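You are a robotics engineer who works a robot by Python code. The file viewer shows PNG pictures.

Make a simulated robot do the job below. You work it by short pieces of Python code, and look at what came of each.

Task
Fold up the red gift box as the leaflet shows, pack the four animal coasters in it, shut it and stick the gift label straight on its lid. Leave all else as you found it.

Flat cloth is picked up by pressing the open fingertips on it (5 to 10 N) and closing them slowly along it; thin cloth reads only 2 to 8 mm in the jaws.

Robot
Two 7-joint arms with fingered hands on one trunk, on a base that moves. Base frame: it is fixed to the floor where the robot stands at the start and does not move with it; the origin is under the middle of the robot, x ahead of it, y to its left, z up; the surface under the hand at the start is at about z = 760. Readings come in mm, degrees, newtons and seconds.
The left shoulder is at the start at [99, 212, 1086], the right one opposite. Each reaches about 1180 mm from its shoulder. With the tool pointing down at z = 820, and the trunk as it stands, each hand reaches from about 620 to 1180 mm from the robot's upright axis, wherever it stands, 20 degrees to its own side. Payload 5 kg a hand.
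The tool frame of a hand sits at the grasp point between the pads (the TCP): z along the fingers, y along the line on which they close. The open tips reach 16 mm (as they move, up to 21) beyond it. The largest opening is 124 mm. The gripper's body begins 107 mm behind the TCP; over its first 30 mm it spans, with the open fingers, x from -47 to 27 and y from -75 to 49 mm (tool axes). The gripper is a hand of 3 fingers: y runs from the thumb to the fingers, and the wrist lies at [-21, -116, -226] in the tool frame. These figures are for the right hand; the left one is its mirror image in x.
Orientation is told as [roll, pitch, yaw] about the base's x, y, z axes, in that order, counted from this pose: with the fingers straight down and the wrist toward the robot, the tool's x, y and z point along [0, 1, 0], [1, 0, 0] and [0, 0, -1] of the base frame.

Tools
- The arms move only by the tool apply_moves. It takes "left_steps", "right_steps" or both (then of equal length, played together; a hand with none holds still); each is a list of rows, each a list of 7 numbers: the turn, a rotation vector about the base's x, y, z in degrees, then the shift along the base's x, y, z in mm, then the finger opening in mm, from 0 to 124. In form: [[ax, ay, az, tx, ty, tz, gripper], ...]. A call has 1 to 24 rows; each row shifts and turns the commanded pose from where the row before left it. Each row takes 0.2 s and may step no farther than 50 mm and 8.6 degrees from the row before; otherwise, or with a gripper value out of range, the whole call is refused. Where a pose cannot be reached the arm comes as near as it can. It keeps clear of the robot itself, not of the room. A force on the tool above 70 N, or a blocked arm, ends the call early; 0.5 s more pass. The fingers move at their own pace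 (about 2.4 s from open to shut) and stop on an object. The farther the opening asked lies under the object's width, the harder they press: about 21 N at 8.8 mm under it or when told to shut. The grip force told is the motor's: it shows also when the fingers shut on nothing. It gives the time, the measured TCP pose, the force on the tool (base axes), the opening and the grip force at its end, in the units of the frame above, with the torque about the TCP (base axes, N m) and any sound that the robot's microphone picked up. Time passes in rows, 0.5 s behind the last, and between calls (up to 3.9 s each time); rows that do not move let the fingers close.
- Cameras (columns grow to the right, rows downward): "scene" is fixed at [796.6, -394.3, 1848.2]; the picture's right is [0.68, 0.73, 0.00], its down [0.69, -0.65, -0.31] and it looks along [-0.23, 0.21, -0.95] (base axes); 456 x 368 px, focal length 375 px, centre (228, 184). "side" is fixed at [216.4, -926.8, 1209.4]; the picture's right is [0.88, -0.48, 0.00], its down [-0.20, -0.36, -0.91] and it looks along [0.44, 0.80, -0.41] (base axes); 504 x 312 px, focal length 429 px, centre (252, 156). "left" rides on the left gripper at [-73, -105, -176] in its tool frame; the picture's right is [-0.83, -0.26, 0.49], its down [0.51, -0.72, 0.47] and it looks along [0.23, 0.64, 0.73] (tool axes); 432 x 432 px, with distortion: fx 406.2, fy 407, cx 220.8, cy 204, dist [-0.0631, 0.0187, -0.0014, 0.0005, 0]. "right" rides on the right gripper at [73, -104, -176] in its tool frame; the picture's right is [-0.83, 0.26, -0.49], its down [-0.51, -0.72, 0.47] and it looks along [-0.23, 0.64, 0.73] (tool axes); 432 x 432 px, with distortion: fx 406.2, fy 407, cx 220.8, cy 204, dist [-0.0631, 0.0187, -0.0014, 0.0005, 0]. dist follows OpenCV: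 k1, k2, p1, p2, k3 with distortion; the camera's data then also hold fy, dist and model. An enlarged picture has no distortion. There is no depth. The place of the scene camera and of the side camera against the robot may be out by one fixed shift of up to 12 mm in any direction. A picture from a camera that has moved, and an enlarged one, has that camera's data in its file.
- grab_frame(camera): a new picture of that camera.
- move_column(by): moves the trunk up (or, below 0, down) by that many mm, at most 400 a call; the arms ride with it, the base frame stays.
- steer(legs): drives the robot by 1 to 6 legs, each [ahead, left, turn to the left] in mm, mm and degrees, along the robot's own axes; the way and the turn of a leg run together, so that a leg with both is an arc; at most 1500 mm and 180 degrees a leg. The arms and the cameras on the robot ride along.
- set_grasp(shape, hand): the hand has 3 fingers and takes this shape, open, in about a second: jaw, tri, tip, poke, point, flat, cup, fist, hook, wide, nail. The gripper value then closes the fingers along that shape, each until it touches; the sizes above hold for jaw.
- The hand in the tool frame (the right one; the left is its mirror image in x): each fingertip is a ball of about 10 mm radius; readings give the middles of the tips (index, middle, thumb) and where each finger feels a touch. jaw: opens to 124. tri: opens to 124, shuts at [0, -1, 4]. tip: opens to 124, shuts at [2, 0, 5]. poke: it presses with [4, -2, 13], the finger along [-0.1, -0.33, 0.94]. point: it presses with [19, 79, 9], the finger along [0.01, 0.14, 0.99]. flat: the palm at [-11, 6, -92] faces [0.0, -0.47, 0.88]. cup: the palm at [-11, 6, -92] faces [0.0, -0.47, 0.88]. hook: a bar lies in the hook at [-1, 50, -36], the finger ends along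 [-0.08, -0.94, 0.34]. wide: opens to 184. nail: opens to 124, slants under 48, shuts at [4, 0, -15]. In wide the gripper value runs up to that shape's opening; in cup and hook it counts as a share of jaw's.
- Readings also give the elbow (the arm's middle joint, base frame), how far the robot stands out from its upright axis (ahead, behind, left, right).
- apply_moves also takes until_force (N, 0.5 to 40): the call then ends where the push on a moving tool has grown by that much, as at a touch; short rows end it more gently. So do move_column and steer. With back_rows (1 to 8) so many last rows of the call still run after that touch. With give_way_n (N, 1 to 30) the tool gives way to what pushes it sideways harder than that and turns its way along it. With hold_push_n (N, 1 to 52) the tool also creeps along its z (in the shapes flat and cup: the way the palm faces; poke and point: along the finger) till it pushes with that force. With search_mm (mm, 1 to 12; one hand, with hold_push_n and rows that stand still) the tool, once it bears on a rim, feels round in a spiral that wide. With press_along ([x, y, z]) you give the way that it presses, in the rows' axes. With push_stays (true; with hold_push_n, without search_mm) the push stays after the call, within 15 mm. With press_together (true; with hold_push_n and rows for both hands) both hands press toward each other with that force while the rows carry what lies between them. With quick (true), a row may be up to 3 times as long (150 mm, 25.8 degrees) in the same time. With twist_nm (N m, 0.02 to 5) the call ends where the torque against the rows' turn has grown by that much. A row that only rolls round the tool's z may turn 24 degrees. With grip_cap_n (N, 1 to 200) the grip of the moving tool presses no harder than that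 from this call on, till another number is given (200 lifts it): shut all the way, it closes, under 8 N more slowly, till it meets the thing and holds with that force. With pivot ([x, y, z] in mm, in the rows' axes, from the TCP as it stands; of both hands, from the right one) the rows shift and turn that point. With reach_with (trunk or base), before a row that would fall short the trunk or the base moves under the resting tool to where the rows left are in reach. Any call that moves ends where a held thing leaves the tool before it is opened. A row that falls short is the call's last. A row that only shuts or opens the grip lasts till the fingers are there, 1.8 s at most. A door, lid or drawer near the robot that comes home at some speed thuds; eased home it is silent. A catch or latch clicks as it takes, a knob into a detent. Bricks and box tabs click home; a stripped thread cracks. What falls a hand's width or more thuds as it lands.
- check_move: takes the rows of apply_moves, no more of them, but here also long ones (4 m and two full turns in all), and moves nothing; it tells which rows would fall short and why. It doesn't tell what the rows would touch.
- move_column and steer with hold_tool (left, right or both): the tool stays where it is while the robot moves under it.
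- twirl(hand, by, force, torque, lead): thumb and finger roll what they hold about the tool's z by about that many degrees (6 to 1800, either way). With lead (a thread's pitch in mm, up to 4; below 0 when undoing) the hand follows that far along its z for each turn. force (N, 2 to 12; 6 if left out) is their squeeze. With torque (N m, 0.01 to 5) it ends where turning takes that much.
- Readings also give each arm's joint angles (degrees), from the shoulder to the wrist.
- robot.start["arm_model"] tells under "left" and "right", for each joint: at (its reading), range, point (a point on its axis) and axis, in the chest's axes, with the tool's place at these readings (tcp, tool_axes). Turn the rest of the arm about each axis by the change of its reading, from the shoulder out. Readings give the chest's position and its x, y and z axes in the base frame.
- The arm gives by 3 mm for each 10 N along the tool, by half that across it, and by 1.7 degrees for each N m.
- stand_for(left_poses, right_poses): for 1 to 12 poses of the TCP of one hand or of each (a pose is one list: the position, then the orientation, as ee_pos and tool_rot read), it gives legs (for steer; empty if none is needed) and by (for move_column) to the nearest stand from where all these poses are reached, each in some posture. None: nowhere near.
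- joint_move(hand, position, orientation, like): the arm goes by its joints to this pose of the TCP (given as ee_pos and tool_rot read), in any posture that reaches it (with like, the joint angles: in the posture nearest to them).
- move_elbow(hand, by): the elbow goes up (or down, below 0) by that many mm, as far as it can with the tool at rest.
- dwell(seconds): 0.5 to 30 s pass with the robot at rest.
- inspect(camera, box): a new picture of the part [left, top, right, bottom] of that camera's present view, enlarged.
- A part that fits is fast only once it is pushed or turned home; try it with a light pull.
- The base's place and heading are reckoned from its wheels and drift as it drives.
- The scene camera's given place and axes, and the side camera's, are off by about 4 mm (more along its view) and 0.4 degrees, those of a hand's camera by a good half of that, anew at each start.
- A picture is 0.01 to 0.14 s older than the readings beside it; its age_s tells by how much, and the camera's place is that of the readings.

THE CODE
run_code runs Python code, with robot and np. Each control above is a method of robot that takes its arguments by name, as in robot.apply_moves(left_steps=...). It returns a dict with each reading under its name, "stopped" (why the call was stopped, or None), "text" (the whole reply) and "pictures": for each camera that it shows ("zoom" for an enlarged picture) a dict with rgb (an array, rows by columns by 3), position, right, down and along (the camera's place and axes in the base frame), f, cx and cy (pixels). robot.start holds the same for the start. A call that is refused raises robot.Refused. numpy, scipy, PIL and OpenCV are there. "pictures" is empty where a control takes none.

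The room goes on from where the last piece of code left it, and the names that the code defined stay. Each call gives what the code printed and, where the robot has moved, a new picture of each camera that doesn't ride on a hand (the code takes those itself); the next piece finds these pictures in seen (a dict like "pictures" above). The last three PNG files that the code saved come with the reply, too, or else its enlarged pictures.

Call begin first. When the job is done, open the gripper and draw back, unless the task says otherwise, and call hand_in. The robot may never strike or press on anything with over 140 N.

Request:
begin()

```text
The code runs in /workdir/runs/start0.
clock: 0.0
left_ee_pos: [713.1, 57.1, 974.8]
left_tool_rot: [0.0, 0.0, 0.1]
left_force: [0.2, -1.1, -1.1]
left_torque: [0.03, 0.01, 0.03]
left_gripper_width: 123.4
left_finger_force: 0.1
left_shape: jaw
left_fingertips: [[-8.8, 71.4, 3.7], [16.4, 71.7, 4.7], [0.7, -71.8, 2.2]]
left_joint angles: [100.8, 27.6, -43.9, 119.2, 43.1, -115.2, 57.5]
left_elbow: [506.5, 411.3, 923.3]
right_ee_pos: [535.9, -440.3, 984.8]
right_tool_rot: [0.0, 0.0, 0.0]
right_force: [0.2, 0.2, 0.3]
right_torque: [-0.01, -0.01, -0.02]
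right_gripper_width: 123.7
right_finger_force: 0.0
right_shape: jaw
right_fingertips: [[8.6, 70.8, 3.5], [-15.8, 71.6, 4.8], [0.6, -72.0, 1.8]]
right_joint angles: [55.4, 131.0, -24.4, 134.2, 95.1, -32.1, 38.7]
right_elbow: [28.9, -581.4, 1383.7]
trunk travel left (down, up): [-275.0, 288.0]
robot x, y, heading: [-0.6, -1.1, 0.1]
stands out: [809.0, 297.0, 503.0, 676.0]
chest position: [82.9, -0.5, 1099.0]
chest axes: [[0.8074, 0.0, -0.59], [0.0, 1.0, 0.0], [0.59, 0.0, 0.8074]]
at 0 s; pictures: scene, side
```

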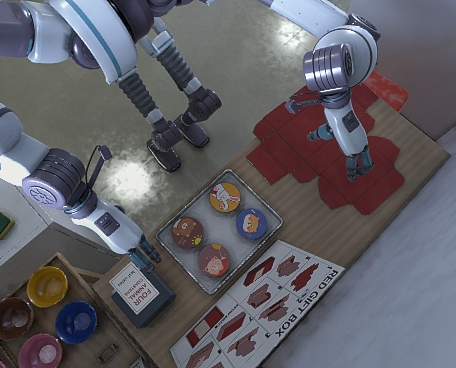

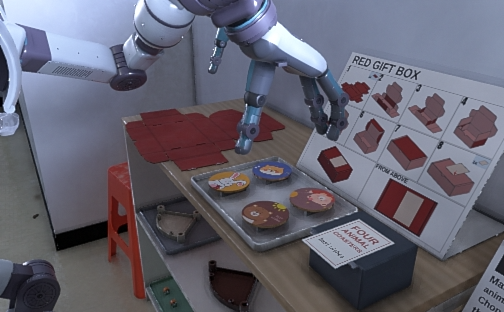

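```python
from PIL import Image
import cv2
print(robot.start.keys())
def save(p,name,scale=1):
    im=Image.fromarray(p['rgb'] if isinstance(p,dict) else p)
    if scale!=1: im=im.resize((int(im.width*scale),int(im.height*scale)),Image.LANCZOS)
    im.save(name)
r=robot.inspect(camera='side',box=[300,45,504,260])
print(r['text'])
z=r['pictures']['zoom']
print(z['rgb'].shape,{k:v for k,v in z.items() if k!='rgb'})
save(z,'a.png')
r=robot.inspect(camera='scene',box=[160,230,350,368]);save(r['pictures']['zoom'],'b.png')
r=robot.inspect(camera='scene',box=[235,60,425,230]);save(r['pictures']['zoom'],'c.png')
```

```text
dict_keys(['stopped', 'text', 'clock', 'left_ee_pos', 'left_tool_rot', 'left_force', 'left_torque', 'left_gripper_width', 'left_finger_force', 'left_shape', 'left_fingertips', 'left_joint angles', 'left_elbow', 'right_ee_pos', 'right_tool_rot', 'right_force', 'right_torque', 'right_gripper_width', 'right_finger_force', 'right_shape', 'right_fingertips', 'right_joint angles', 'right_elbow', 'trunk travel left (down, up)', 'robot x, y, heading', 'stands out', 'chest position', 'chest axes', 'pictures', 'arm_model'])
1.45 times; it has an f, cx and cy of its own
(312, 504, 3) {'position': array([ 216.4, -926.8, 1209.4]), 'right': array([ 0.8766, -0.4811,  0.    ]), 'down': array([-0.1964, -0.3578, -0.9129]), 'along': array([ 0.4392,  0.8003, -0.4082]), 'f': 622.0, 'cx': 138.3, 'cy': 161.1, 'age_s': 0.017}
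at 0 s; pictures: a.png, b.png, c.png
```

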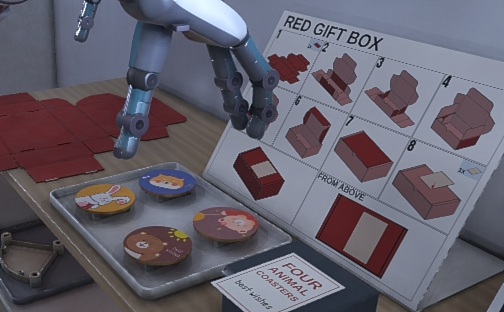

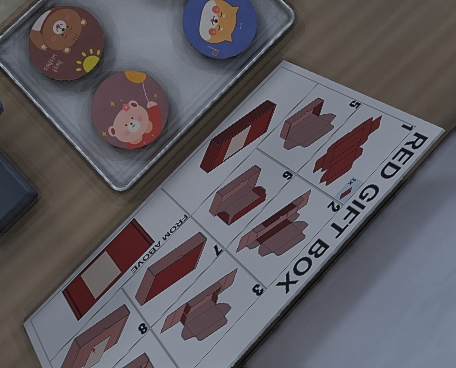

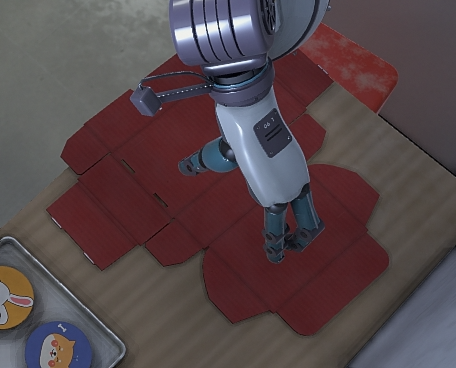

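```python
r=robot.grab_frame(camera='left');save(r['pictures']['left'],'a.png',2)
print({k:v for k,v in r['pictures']['left'].items() if k!='rgb'})
r=robot.grab_frame(camera='right');save(r['pictures']['right'],'b.png',2)
print({k:v for k,v in r['pictures']['right'].items() if k!='rgb'})
print(robot.start['arm_model'])
```

```text
{'position': array([ 609.9,  -14.5, 1148.8]), 'right': array([-0.2605, -0.8303, -0.4928]), 'down': array([-0.7213,  0.5066, -0.4723]), 'along': array([ 0.6418,  0.2323, -0.7309]), 'f': 406.2, 'cx': 220.8, 'cy': 204.0, 'fy': 407.0, 'dist': array([-0.0631,  0.0187, -0.0014,  0.0005,  0.    ]), 'model': 'radial', 'age_s': 0.034}
{'position': array([ 429.4, -368.4, 1160.4]), 'right': array([ 0.2622, -0.8315,  0.4899]), 'down': array([-0.7223, -0.5057, -0.4717]), 'along': array([ 0.6399, -0.2302, -0.7332]), 'f': 406.2, 'cx': 220.8, 'cy': 204.0, 'fy': 407.0, 'dist': array([-0.0631,  0.0187, -0.0014,  0.0005,  0.    ]), 'model': 'radial', 'age_s': 0.028}
{'left': {'at': [100.81, 27.63, -43.94, 119.21, 43.07, -115.17, 57.5], 'range': [[-66.0, 170.0], [-23.0, 147.0], [-147.0, 147.0], [2.0, 144.0], [-164.0, 164.0], [-115.0, 115.0], [-172.0, 172.0]], 'point': [[20.0, 127.9, 0.0], [20.0, 211.7, 0.0], [144.9, 278.3, 23.8], [442.8, 411.5, 107.1], [435.6, 307.5, 208.9], [355.5, 78.4, 385.8], [408.2, 78.4, 369.9]], 'axis': [[0.0, -1.0, 0.0], [-0.1875, 0.0, 0.9823], [-0.8702, -0.4638, -0.1662], [0.4582, -0.638, -0.6189], [0.2666, 0.7629, -0.589], [-0.2444, -0.5377, -0.807], [-0.9572, 0.0005, 0.2895]], 'slides': [False, False, False, False, False, False, False], 'tcp': [582.1, 56.9, 272.1], 'tool_axes': [[0.0004, 1.0, -0.0006], [0.8073, 0.0, 0.5902], [0.5902, -0.0007, -0.8073]]}, 'right': {'at': [55.41, 131.01, -24.43, 134.2, 95.14, -32.06, 38.68], 'range': [[-66.0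, 170.0], [-23.0, 147.0], [-147.0, 147.0], [2.0, 144.0], [-164.0, 164.0], [-115.0, 115.0], [-172.0, 172.0]], 'point': [[20.0, -128.0, 0.0], [20.0, -211.7, 0.0], [-57.5, -320.0, 53.5], [-210.6, -582.5, 198.7], [-73.6, -561.9, 243.9], [206.1, -462.3, 289.2], [258.7, -462.3, 273.2]], 'axis': [[0.0, -1.0, 0.0], [-0.5677, 0.0, -0.8232], [-0.5402, -0.7546, 0.3725], [-0.3309, 0.5974, 0.7305], [0.9313, 0.3316, 0.1507], [0.1813, -0.7808, 0.5979], [0.957, 0.0, -0.2902]], 'slides': [False, False, False, False, False, False, False], 'tcp': [432.6, -440.9, 175.3], 'tool_axes': [[0.0001, 1.0, 0.0003], [0.8077, -0.0002, 0.5896], [0.5896, 0.0002, -0.8077]]}}
at 0 s; pictures: a.png, b.png
```

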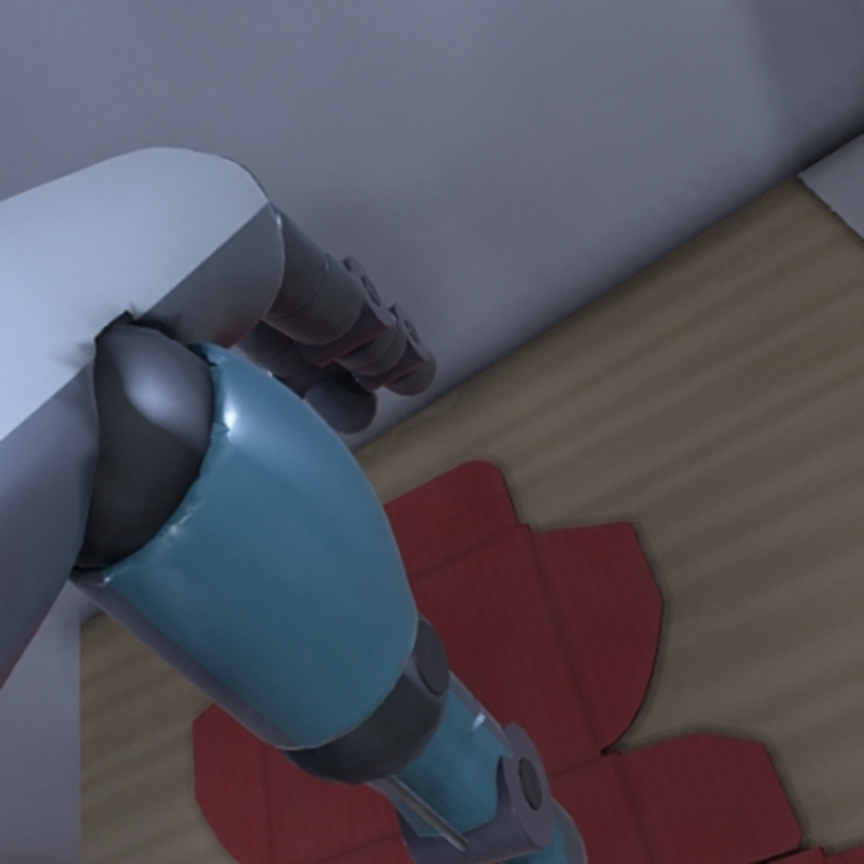

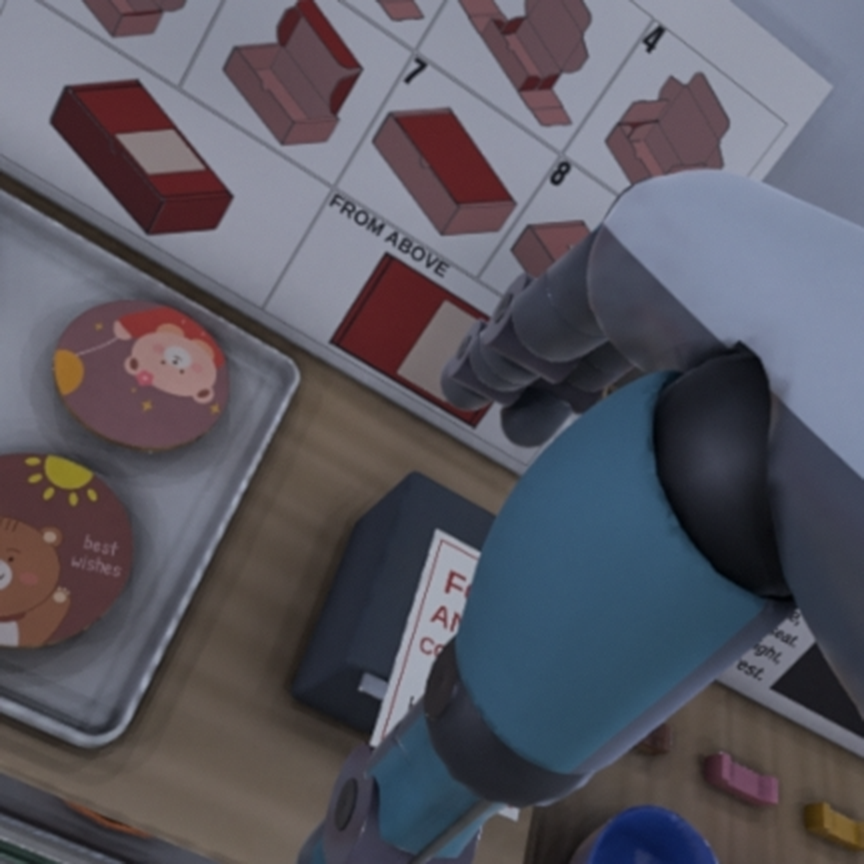

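```python
from scipy.spatial.transform import Rotation as Rot
R0=np.array([[0,1,0],[1,0,0],[0,0,-1.]]).T
def rpy2R(rpy): return Rot.from_euler('xyz',rpy,degrees=True).as_matrix()@R0
def R2rpy(R): return Rot.from_matrix(R@R0.T).as_euler('xyz',degrees=True)
S=dict(robot.start)
G={'left':123.,'right':123.}
def upd(r):
    for k,v in r.items():
        if k!='pictures': S[k]=v
    return r
def pos(h): return np.array(S[h+'_ee_pos'],float)
def ori(h): return rpy2R(S[h+'_tool_rot'])
def brief(r,hs=('left','right')):
    s='t=%.1f stop=%s'%(r.get('clock',-1),r.get('stopped'))
    for h in hs:
        if h+'_ee_pos' in r:
            s+='\n %s p=%s rot=%s F=%s T=%s w=%s ff=%s'%(h,r[h+'_ee_pos'],r[h+'_tool_rot'],r[h+'_force'],r[h+'_torque'],r[h+'_gripper_width'],r[h+'_finger_force'])
    known=set(robot.start.keys())
    for k in r:
        if k not in known: s+='\n  +%s: %s'%(k,r[k])
    print(s)
def rows_between(p0,Ra,p1,Rb,g,n=None,step=40,astep=7):
    rv=Rot.from_matrix(Rb@Ra.T).as_rotvec(degrees=True); d=np.array(p1,float)-p0
    if n is None: n=int(max(1,np.ceil(np.linalg.norm(d)/step),np.ceil(np.linalg.norm(rv)/astep)))
    return [list(rv/n)+list(d/n)+[g] for _ in range(n)]
def play(L=None,R=None,quiet=False,**kw):
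    n=max(len(L) if L else 0,len(R) if R else 0)
    if L and len(L)<n: L=L+[[0]*6+[L[-1][6]]]*(n-len(L))
    if R and len(R)<n: R=R+[[0]*6+[R[-1][6]]]*(n-len(R))
    for i in range(0,n,24):
        a={}
        if L: a['left_steps']=[[float(x) for x in q] for q in L[i:i+24]]; G['left']=a['left_steps'][-1][6]
        if R: a['right_steps']=[[float(x) for x in q] for q in R[i:i+24]]; G['right']=a['right_steps'][-1][6]
        r=upd(robot.apply_moves(**a,**kw))
        if r['stopped']: break
    if not quiet: brief(r,[h for h,x in (('left',L),('right',R)) if x])
    return r
def go(h,p=None,rpy=None,g=None,R=None,step=40,astep=7,n=None,quiet=False,**kw):
    p0=pos(h);Ra=ori(h)
    p1=p0 if p is None else np.array(p,float)
    Rb=R if R is not None else (Ra if rpy is None else rpy2R(rpy))
    rows=rows_between(p0,Ra,p1,Rb,G[h] if g is None else g,n,step,astep)
    return play(**{('L' if h=='left' else 'R'):rows},quiet=quiet,**kw)
def rel(h,d,g=None,step=40,n=None,**kw):
    d=np.array(d,float)
    if n is None: n=int(max(1,np.ceil(np.linalg.norm(d)/step)))
    rows=[[0,0,0]+list(d/n)+[G[h] if g is None else g]]*n
    return play(**{('L' if h=='left' else 'R'):rows},**kw)
def cam(c): return robot.grab_frame(camera=c)['pictures'][c]
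def zoom(c,box): return robot.inspect(camera=c,box=[float(b) for b in box])['pictures']['zoom']
r=rel('right',[-60,-40,100])
print(r['text'])
r=rel('left',[-150,200,100])
```

```text
t=1.4 stop=None
 right p=[477.3, -480.4, 1084.6] rot=[0.1, 0.0, 0.0] F=[0.1, 0.4, 0.6] T=[0.01, -0.01, 0.02] w=123.7 ff=0.0
  +right joints allow a turn about the tool's z of: [160.0, -110.0]
clock: 1.4
left_ee_pos: [713.6, 56.9, 973.0]
left_tool_rot: [0.0, 0.0, 0.1]
left_force: [-1.0, 0.0, 0.1]
left_torque: [-0.03, 0.02, 0.02]
left_gripper_width: 123.4
left_finger_force: 0.0
left_shape: jaw
left_fingertips: [[-8.8, 71.4, 3.7], [16.4, 71.7, 4.7], [0.7, -71.8, 2.2]]
left_joint angles: [100.9, 27.6, -43.9, 119.2, 43.1, -115.3, 57.5]
left_elbow: [503.3, 411.4, 921.6]
right_ee_pos: [477.3, -480.4, 1084.6]
right_tool_rot: [0.1, 0.0, 0.0]
right_force: [0.1, 0.4, 0.6]
right_torque: [0.01, -0.01, 0.02]
right_gripper_width: 123.7
right_finger_force: 0.0
right_shape: jaw
right_fingertips: [[8.6, 70.8, 3.5], [-15.8, 71.6, 4.8], [0.6, -72.0, 1.8]]
right_joint angles: [74.7, 133.9, -29.2, 130.6, 116.1, -45.5, 17.2]
right_elbow: [-73.8, -569.6, 1356.6]
right joints allow a turn about the tool's z of: [160.0, -110.0]
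trunk travel left (down, up): [-275.0, 288.0]
robot x, y, heading: [-0.6, -1.1, 0.1]
stands out: [810.0, 297.0, 503.0, 657.0]
chest position: [82.6, 0.2, 1098.1]
chest axes: [[0.8065, 0.0, -0.5912], [0.0, 1.0, 0.0], [0.5912, 0.0, 0.8065]]
t=4.0 stop=None
 left p=[561.7, 257.7, 1073.8] rot=[0.0, 0.0, 0.1] F=[0.6, -0.5, 0.4] T=[0.01, 0.01, 0.02] w=123.4 ff=0.1
  +left joints allow a turn about the tool's z of: [190.0, -60.0]
at 4 s; pictures: scene, side
```

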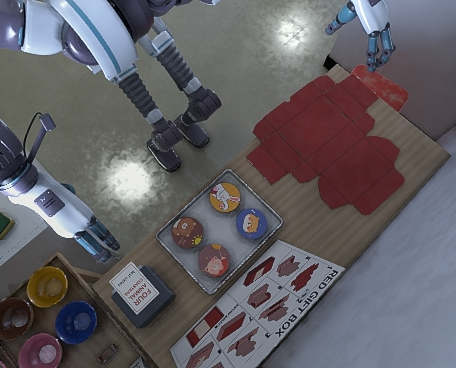

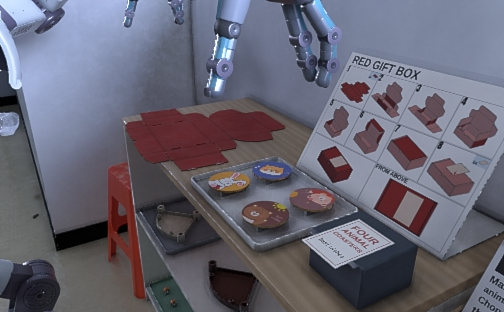

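```python
def mosaic(ims,cols,name,scale=1):
    ims=[i['rgb'] if isinstance(i,dict) else i for i in ims]
    h=max(i.shape[0] for i in ims);w=max(i.shape[1] for i in ims)
    rows=(len(ims)+cols-1)//cols
    M=np.zeros((rows*h,cols*w,3),np.uint8)
    for k,i in enumerate(ims): M[(k//cols)*h:(k//cols)*h+i.shape[0],(k%cols)*w:(k%cols)*w+i.shape[1]]=i
    save(M,name,scale)
zs=[zoom('side',b) for b in ([330,62,414,114],[405,80,504,140],[315,100,399,152],[385,125,490,190])]
mosaic(zs,2,'a.png',1.5)
zs=[zoom('side',b) for b in ([300,130,400,200],[360,170,470,250])]
mosaic(zs,2,'b.png',1.3)
zb=zoom('scene',[240,65,420,225]);save(zb,'c.png',2.2)
```

```text
at 4 s; pictures: a.png, b.png, c.png
```

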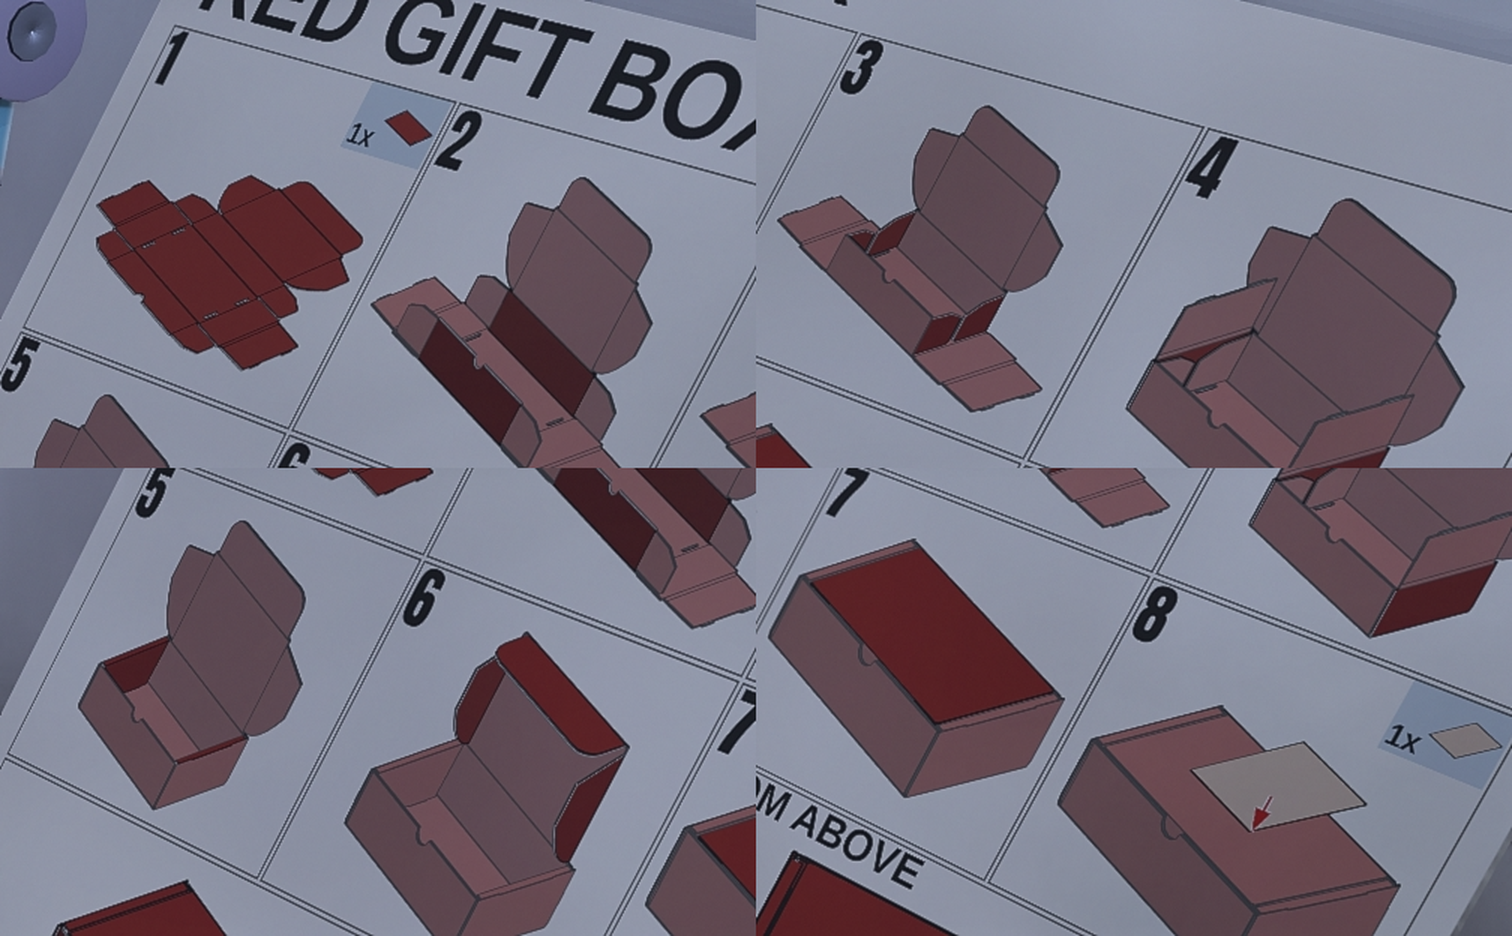

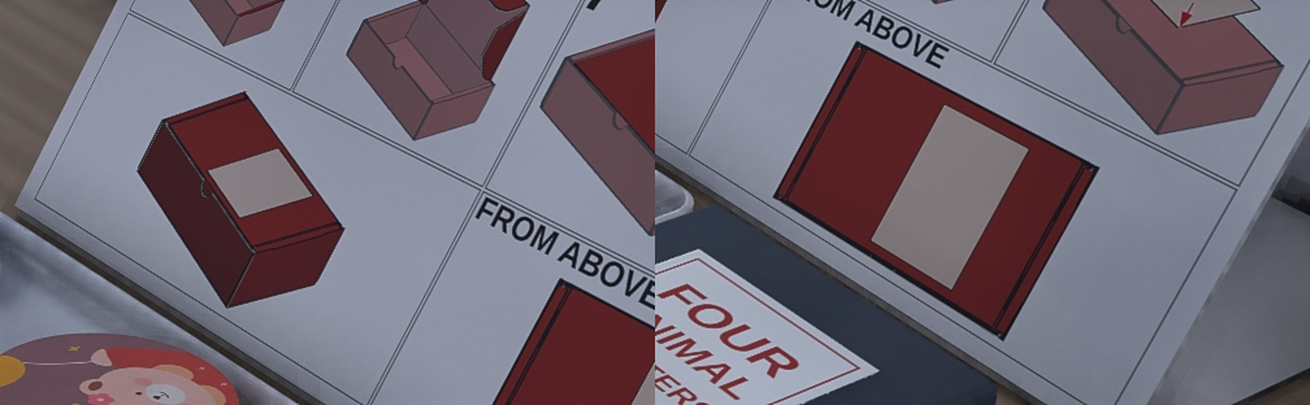

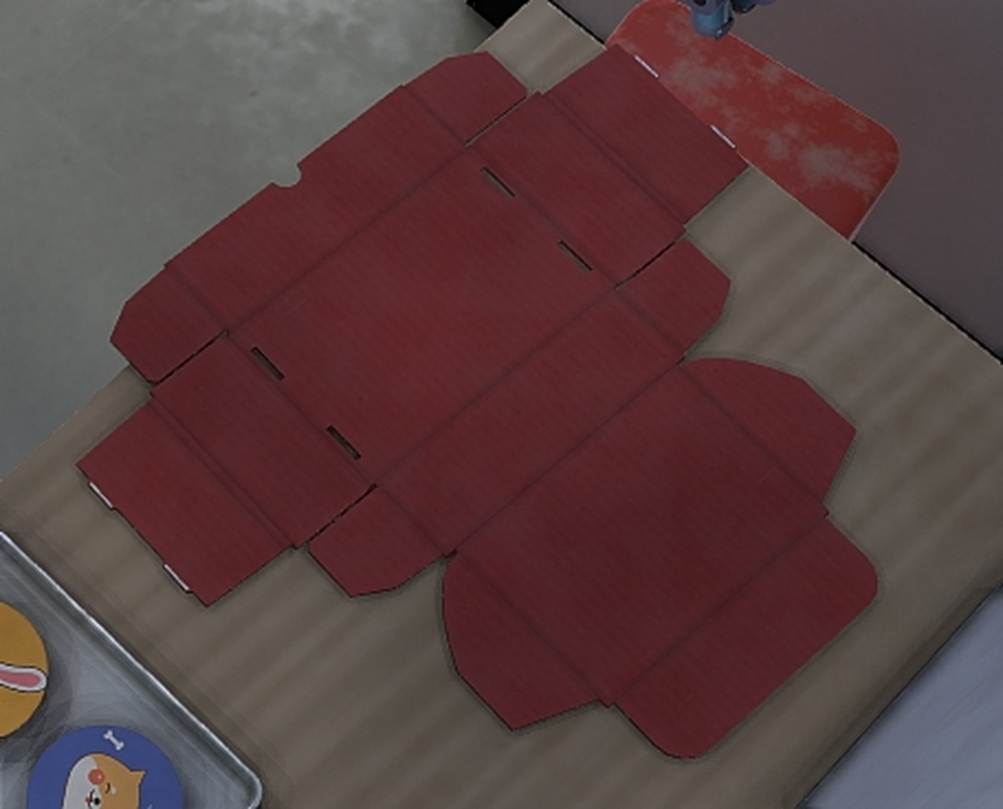

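```python
OFF={'scene':np.zeros(3),'side':np.zeros(3)}
def proj(c,P):
    P=np.atleast_2d(np.array(P,float))-c['position']
    x=P@c['right'];y=P@c['down'];z=P@c['along']
    x=x/z;y=y/z
    if 'dist' in c and c.get('dist') is not None:
        k1,k2,p1,p2,k3=c['dist'];r2=x*x+y*y;s=1+k1*r2+k2*r2*r2+k3*r2**3
        x,y=x*s+2*p1*x*y+p2*(r2+2*x*x),y*s+p1*(r2+2*y*y)+2*p2*x*y
    return np.stack([c['cx']+c['f']*x,c['cy']+c.get('fy',c['f'])*y],-1)
def ray(c,u,v):
    x=(u-c['cx'])/c['f'];y=(v-c['cy'])/c.get('fy',c['f'])
    if 'dist' in c and c.get('dist') is not None:
        k1,k2,p1,p2,k3=c['dist'];x0,y0=x,y
        for _ in range(10):
            r2=x*x+y*y;s=1+k1*r2+k2*r2*r2+k3*r2**3
            x,y=(x0-2*p1*x*y-p2*(r2+2*x*x))/s,(y0-p1*(r2+2*y*y)-2*p2*x*y)/s
    d=c['right']*x+c['down']*y+c['along'];return d/np.linalg.norm(d)
def onz(c,u,v,z):
    d=ray(c,u,v);return c['position']+d*(z-c['position'][2])/d[2]
def tri(obs):
    A=np.zeros((3,3));b=np.zeros(3)
    for c,u,v in obs:
        d=ray(c,u,v);M=np.eye(3)-np.outer(d,d);A+=M;b+=M@c['position']
    P=np.linalg.solve(A,b)
    return P,[float(np.linalg.norm(np.cross(P-c['position'],ray(c,u,v)))) for c,u,v in obs]
def ortho(cs,z,xr,yr,s=2,grid=50):
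    # picture: up = +x, left = +y
    if isinstance(cs,dict): cs=[cs]
    xs=np.arange(xr[1],xr[0],-1/s);ys=np.arange(yr[1],yr[0],-1/s)
    X,Y=np.meshgrid(xs,ys,indexing='ij');P=np.stack([X,Y,np.full_like(X,z)],-1).reshape(-1,3)
    out=np.zeros(X.shape+(3,),np.uint8)
    for c in cs:
        uv=proj(c,P).reshape(X.shape+(2,)).astype(np.float32)
        im=cv2.remap(c['rgb'],uv[...,0]-.5,uv[...,1]-.5,cv2.INTER_CUBIC)
        h,w=c['rgb'].shape[:2]
        m=(uv[...,0]>2)&(uv[...,0]<w-2)&(uv[...,1]>2)&(uv[...,1]<h-2)
        out[m]=im[m]
    if grid:
        for x in np.arange(np.ceil(xr[0]/grid)*grid,xr[1],grid):
            v=int(round((xr[1]-x)*s));out[v:v+1,::6]=(0,255,255);cv2.putText(out,'%d'%x,(2,v-2),0,.45,(255,255,0),1)
        for y in np.arange(np.ceil(yr[0]/grid)*grid,yr[1],grid):
            u=int(round((yr[1]-y)*s));out[::6,u:u+1]=(0,255,255);cv2.putText(out,'%d'%y,(u+2,12),0,.45,(255,255,0),1)
    return out
def bright(im,g=0.6):
    im=im['rgb'] if isinstance(im,dict) else im
    return (255*(im/255.)**g).astype(np.uint8)
sc=cam('scene')
save(bright(ortho(sc,760,[350,950],[-750,350],1.3)),'a.png')
tiles=[zoom('scene',[x,y,x+100,y+81]) for x in (240,325) for y in (60,110,155)]
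save(bright(ortho(tiles,762,[440,900],[-200,280],2.5)),'b.png')
sd=zoom('side',[115,85,300,185])
save(bright(ortho(sd,762,[440,900],[-200,280],2)),'c.png')
```

```text
at 4 s; pictures: a.png, b.png, c.png
```

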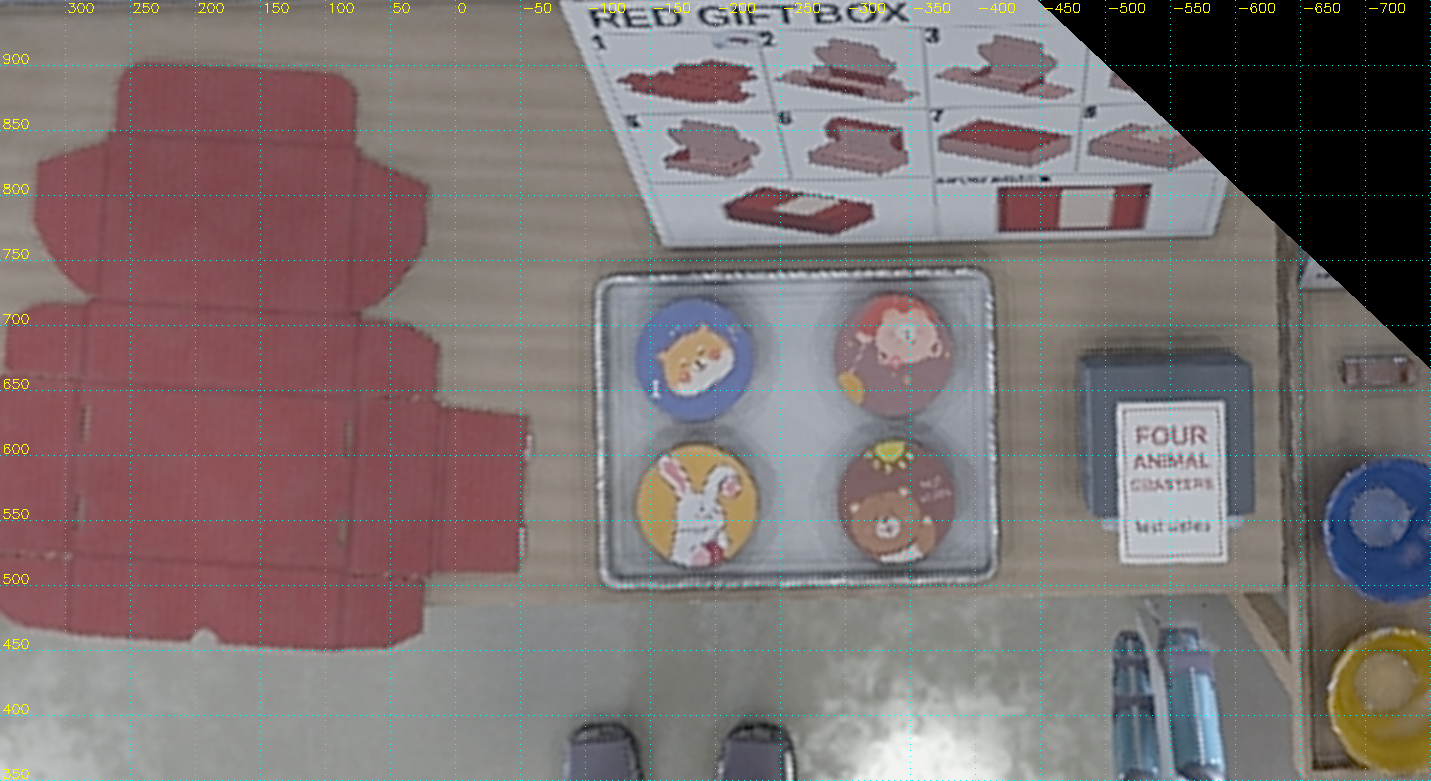

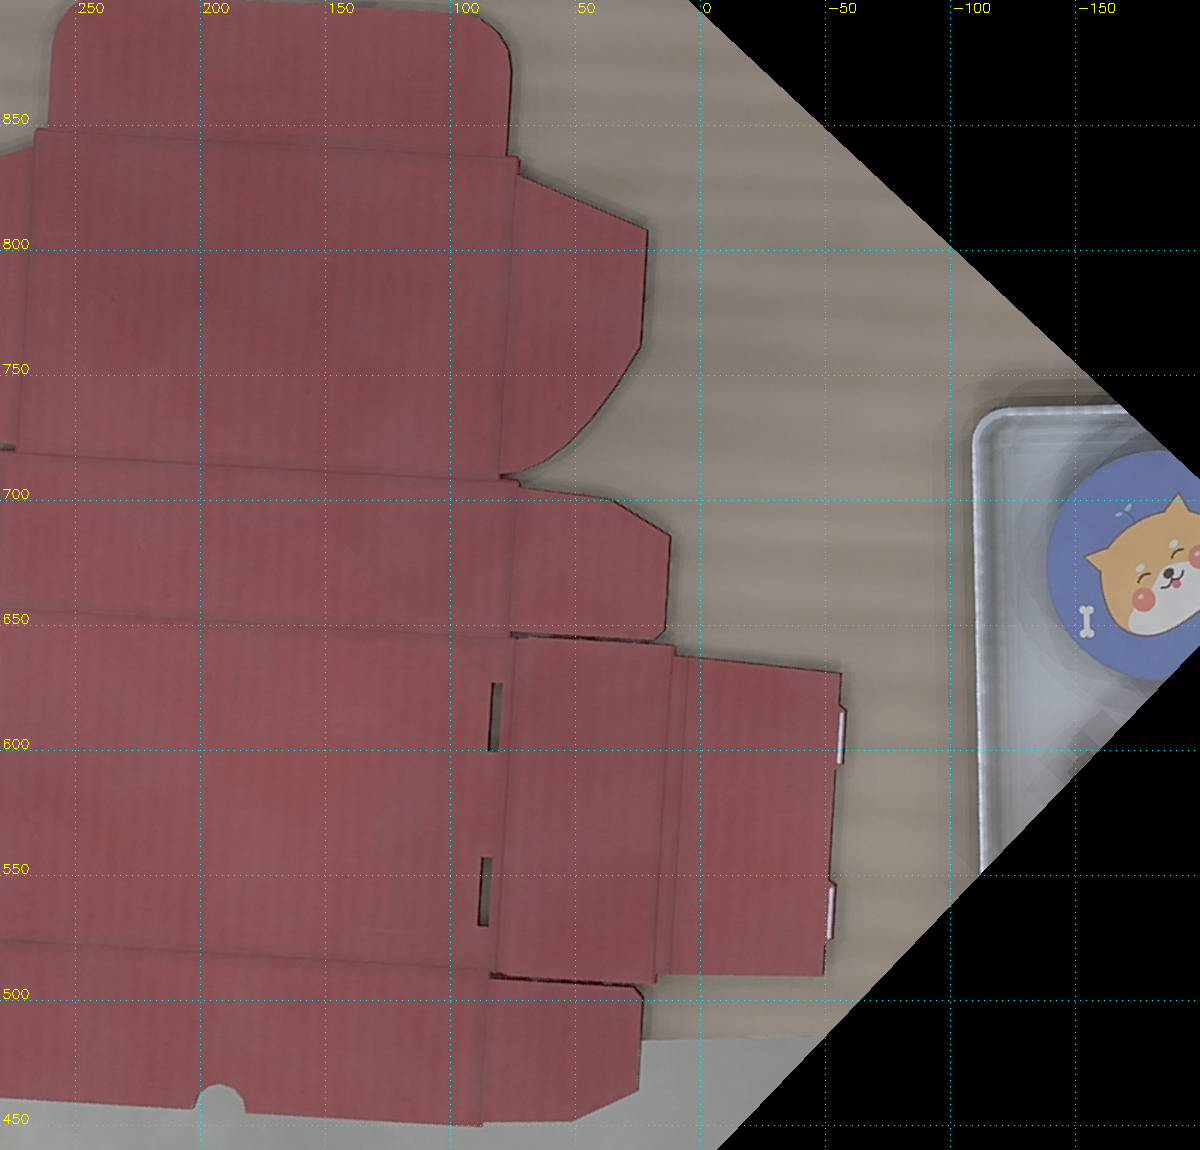

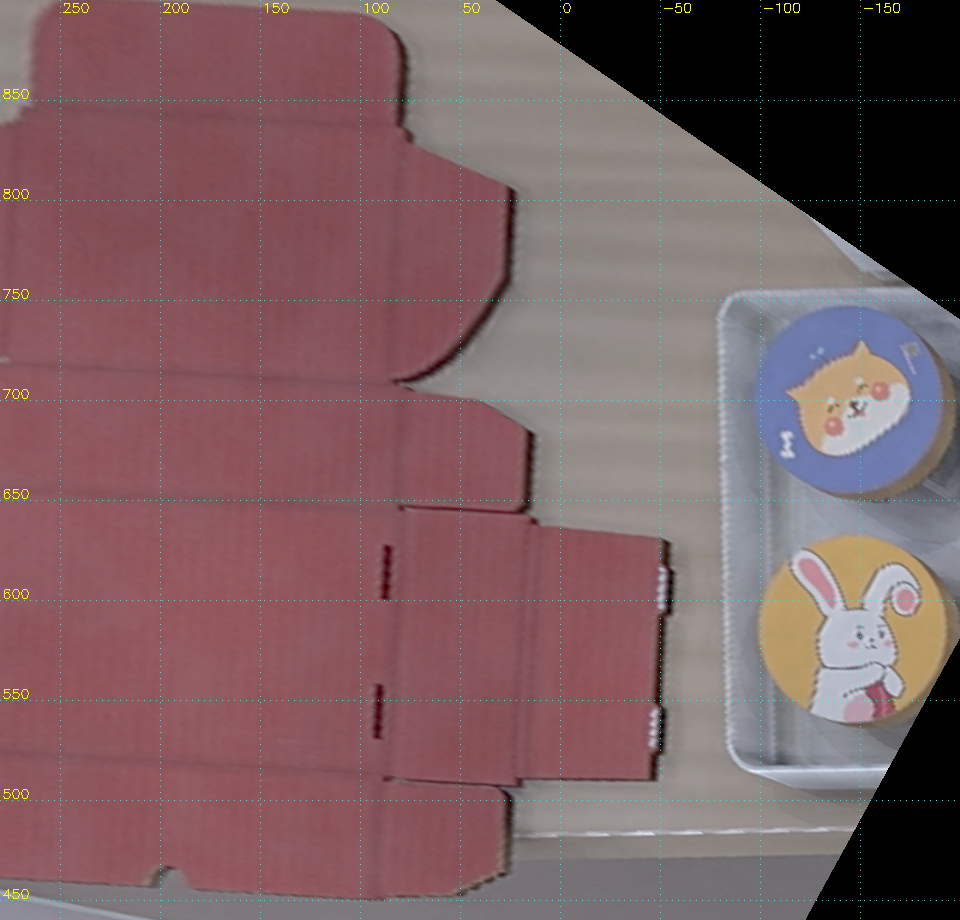

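```python
save(bright(ortho(tiles,762,[430,960],[-80,480],2.4)),'a.png')
zs=[zoom('side',b) for b in ([190,150,290,212],[240,185,345,250],[295,205,420,312],[115,95,215,157])]
mosaic([bright(z) for z in zs],2,'b.png',1.5)
zs=[zoom('scene',b) for b in ([100,255,185,330],[150,165,290,300])]
mosaic([bright(z) for z in zs],2,'c.png',1.6)
```

```text
at 4 s; pictures: a.png, b.png, c.png
```

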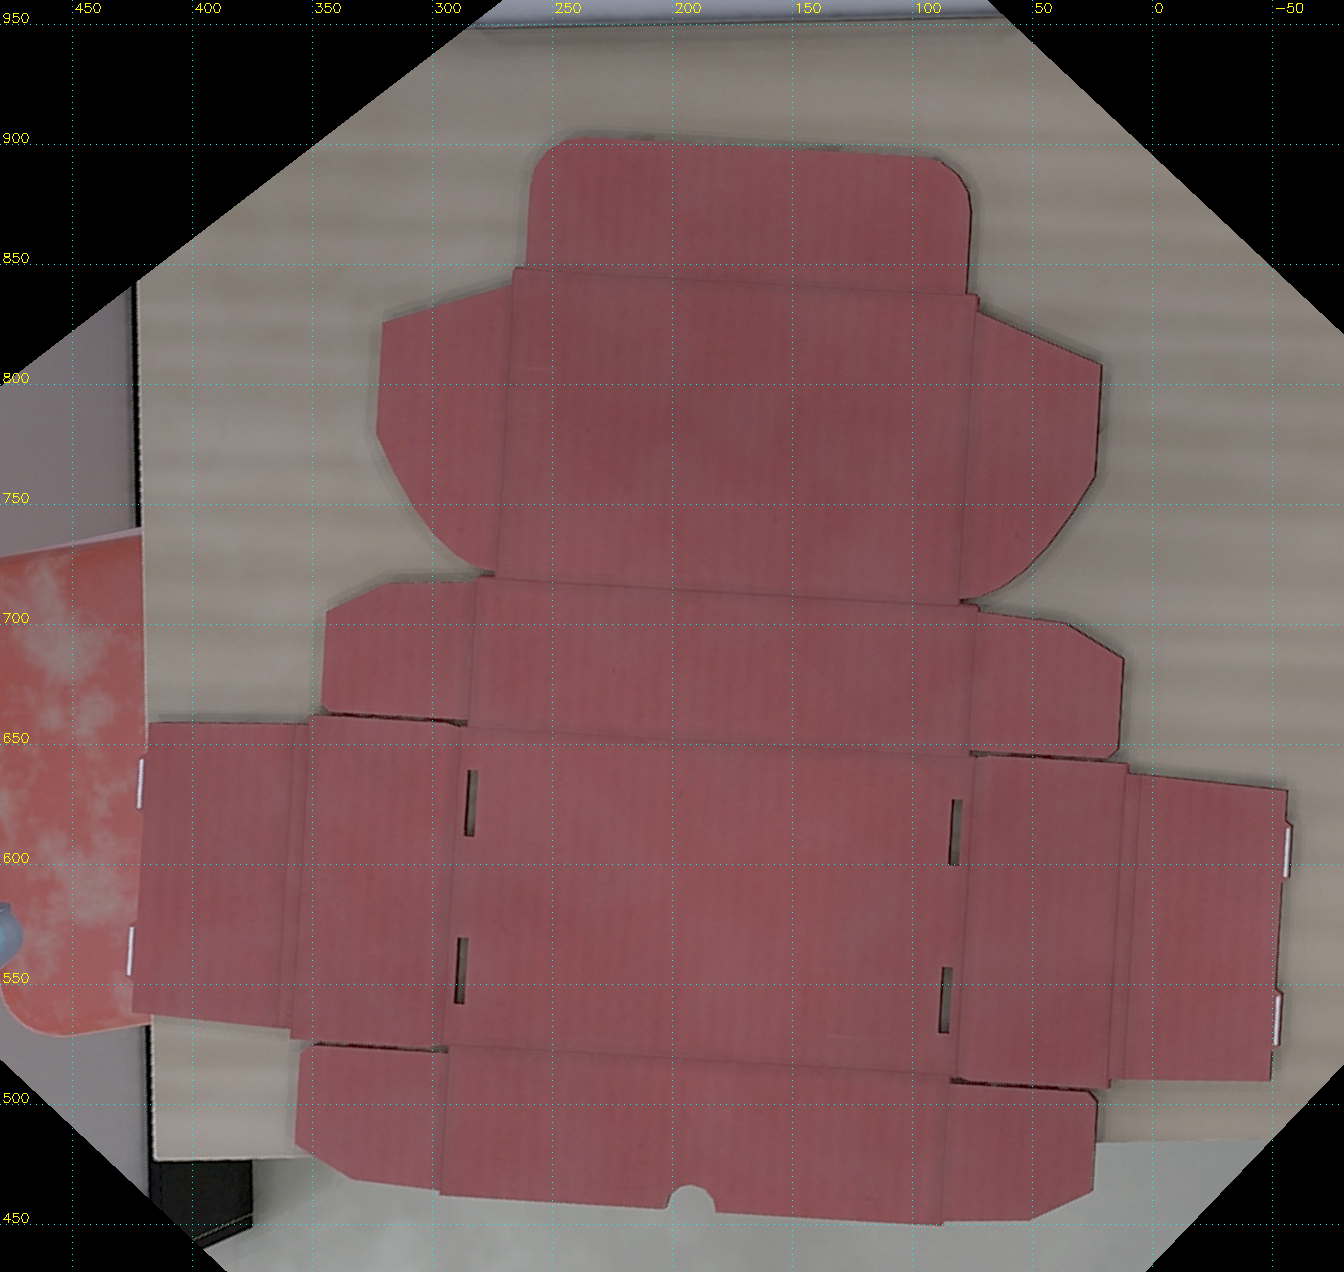

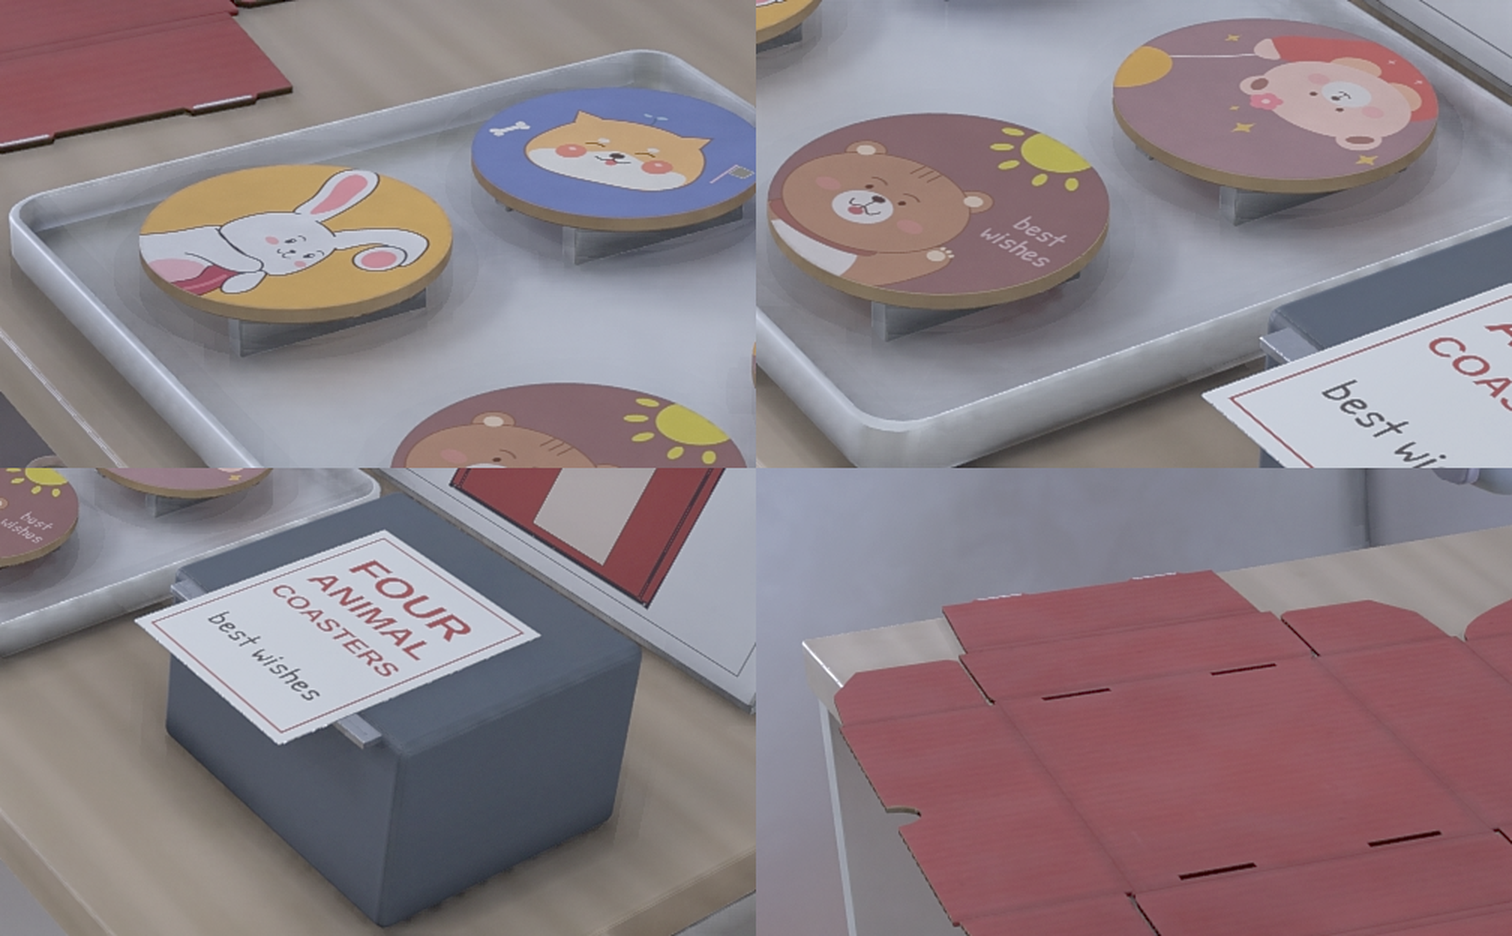

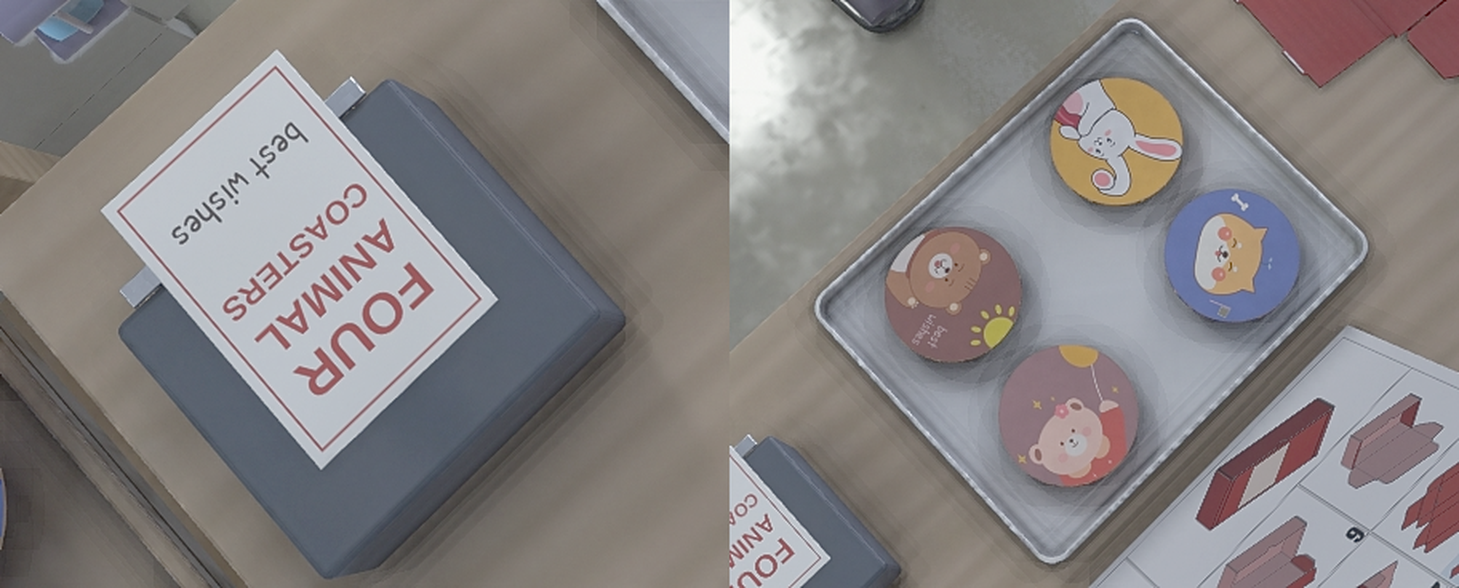

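```python
import time
save(bright(cam('scene')),'a.png',2.6)
save(bright(cam('side')),'b.png',2.4)
mosaic([bright(cam('left')),bright(cam('right'))],2,'c.png',1.5)
print([m for m in dir(robot) if not m.startswith('_')])
```

```text
['Refused', 'start']
at 4 s; pictures: a.png, b.png, c.png
```

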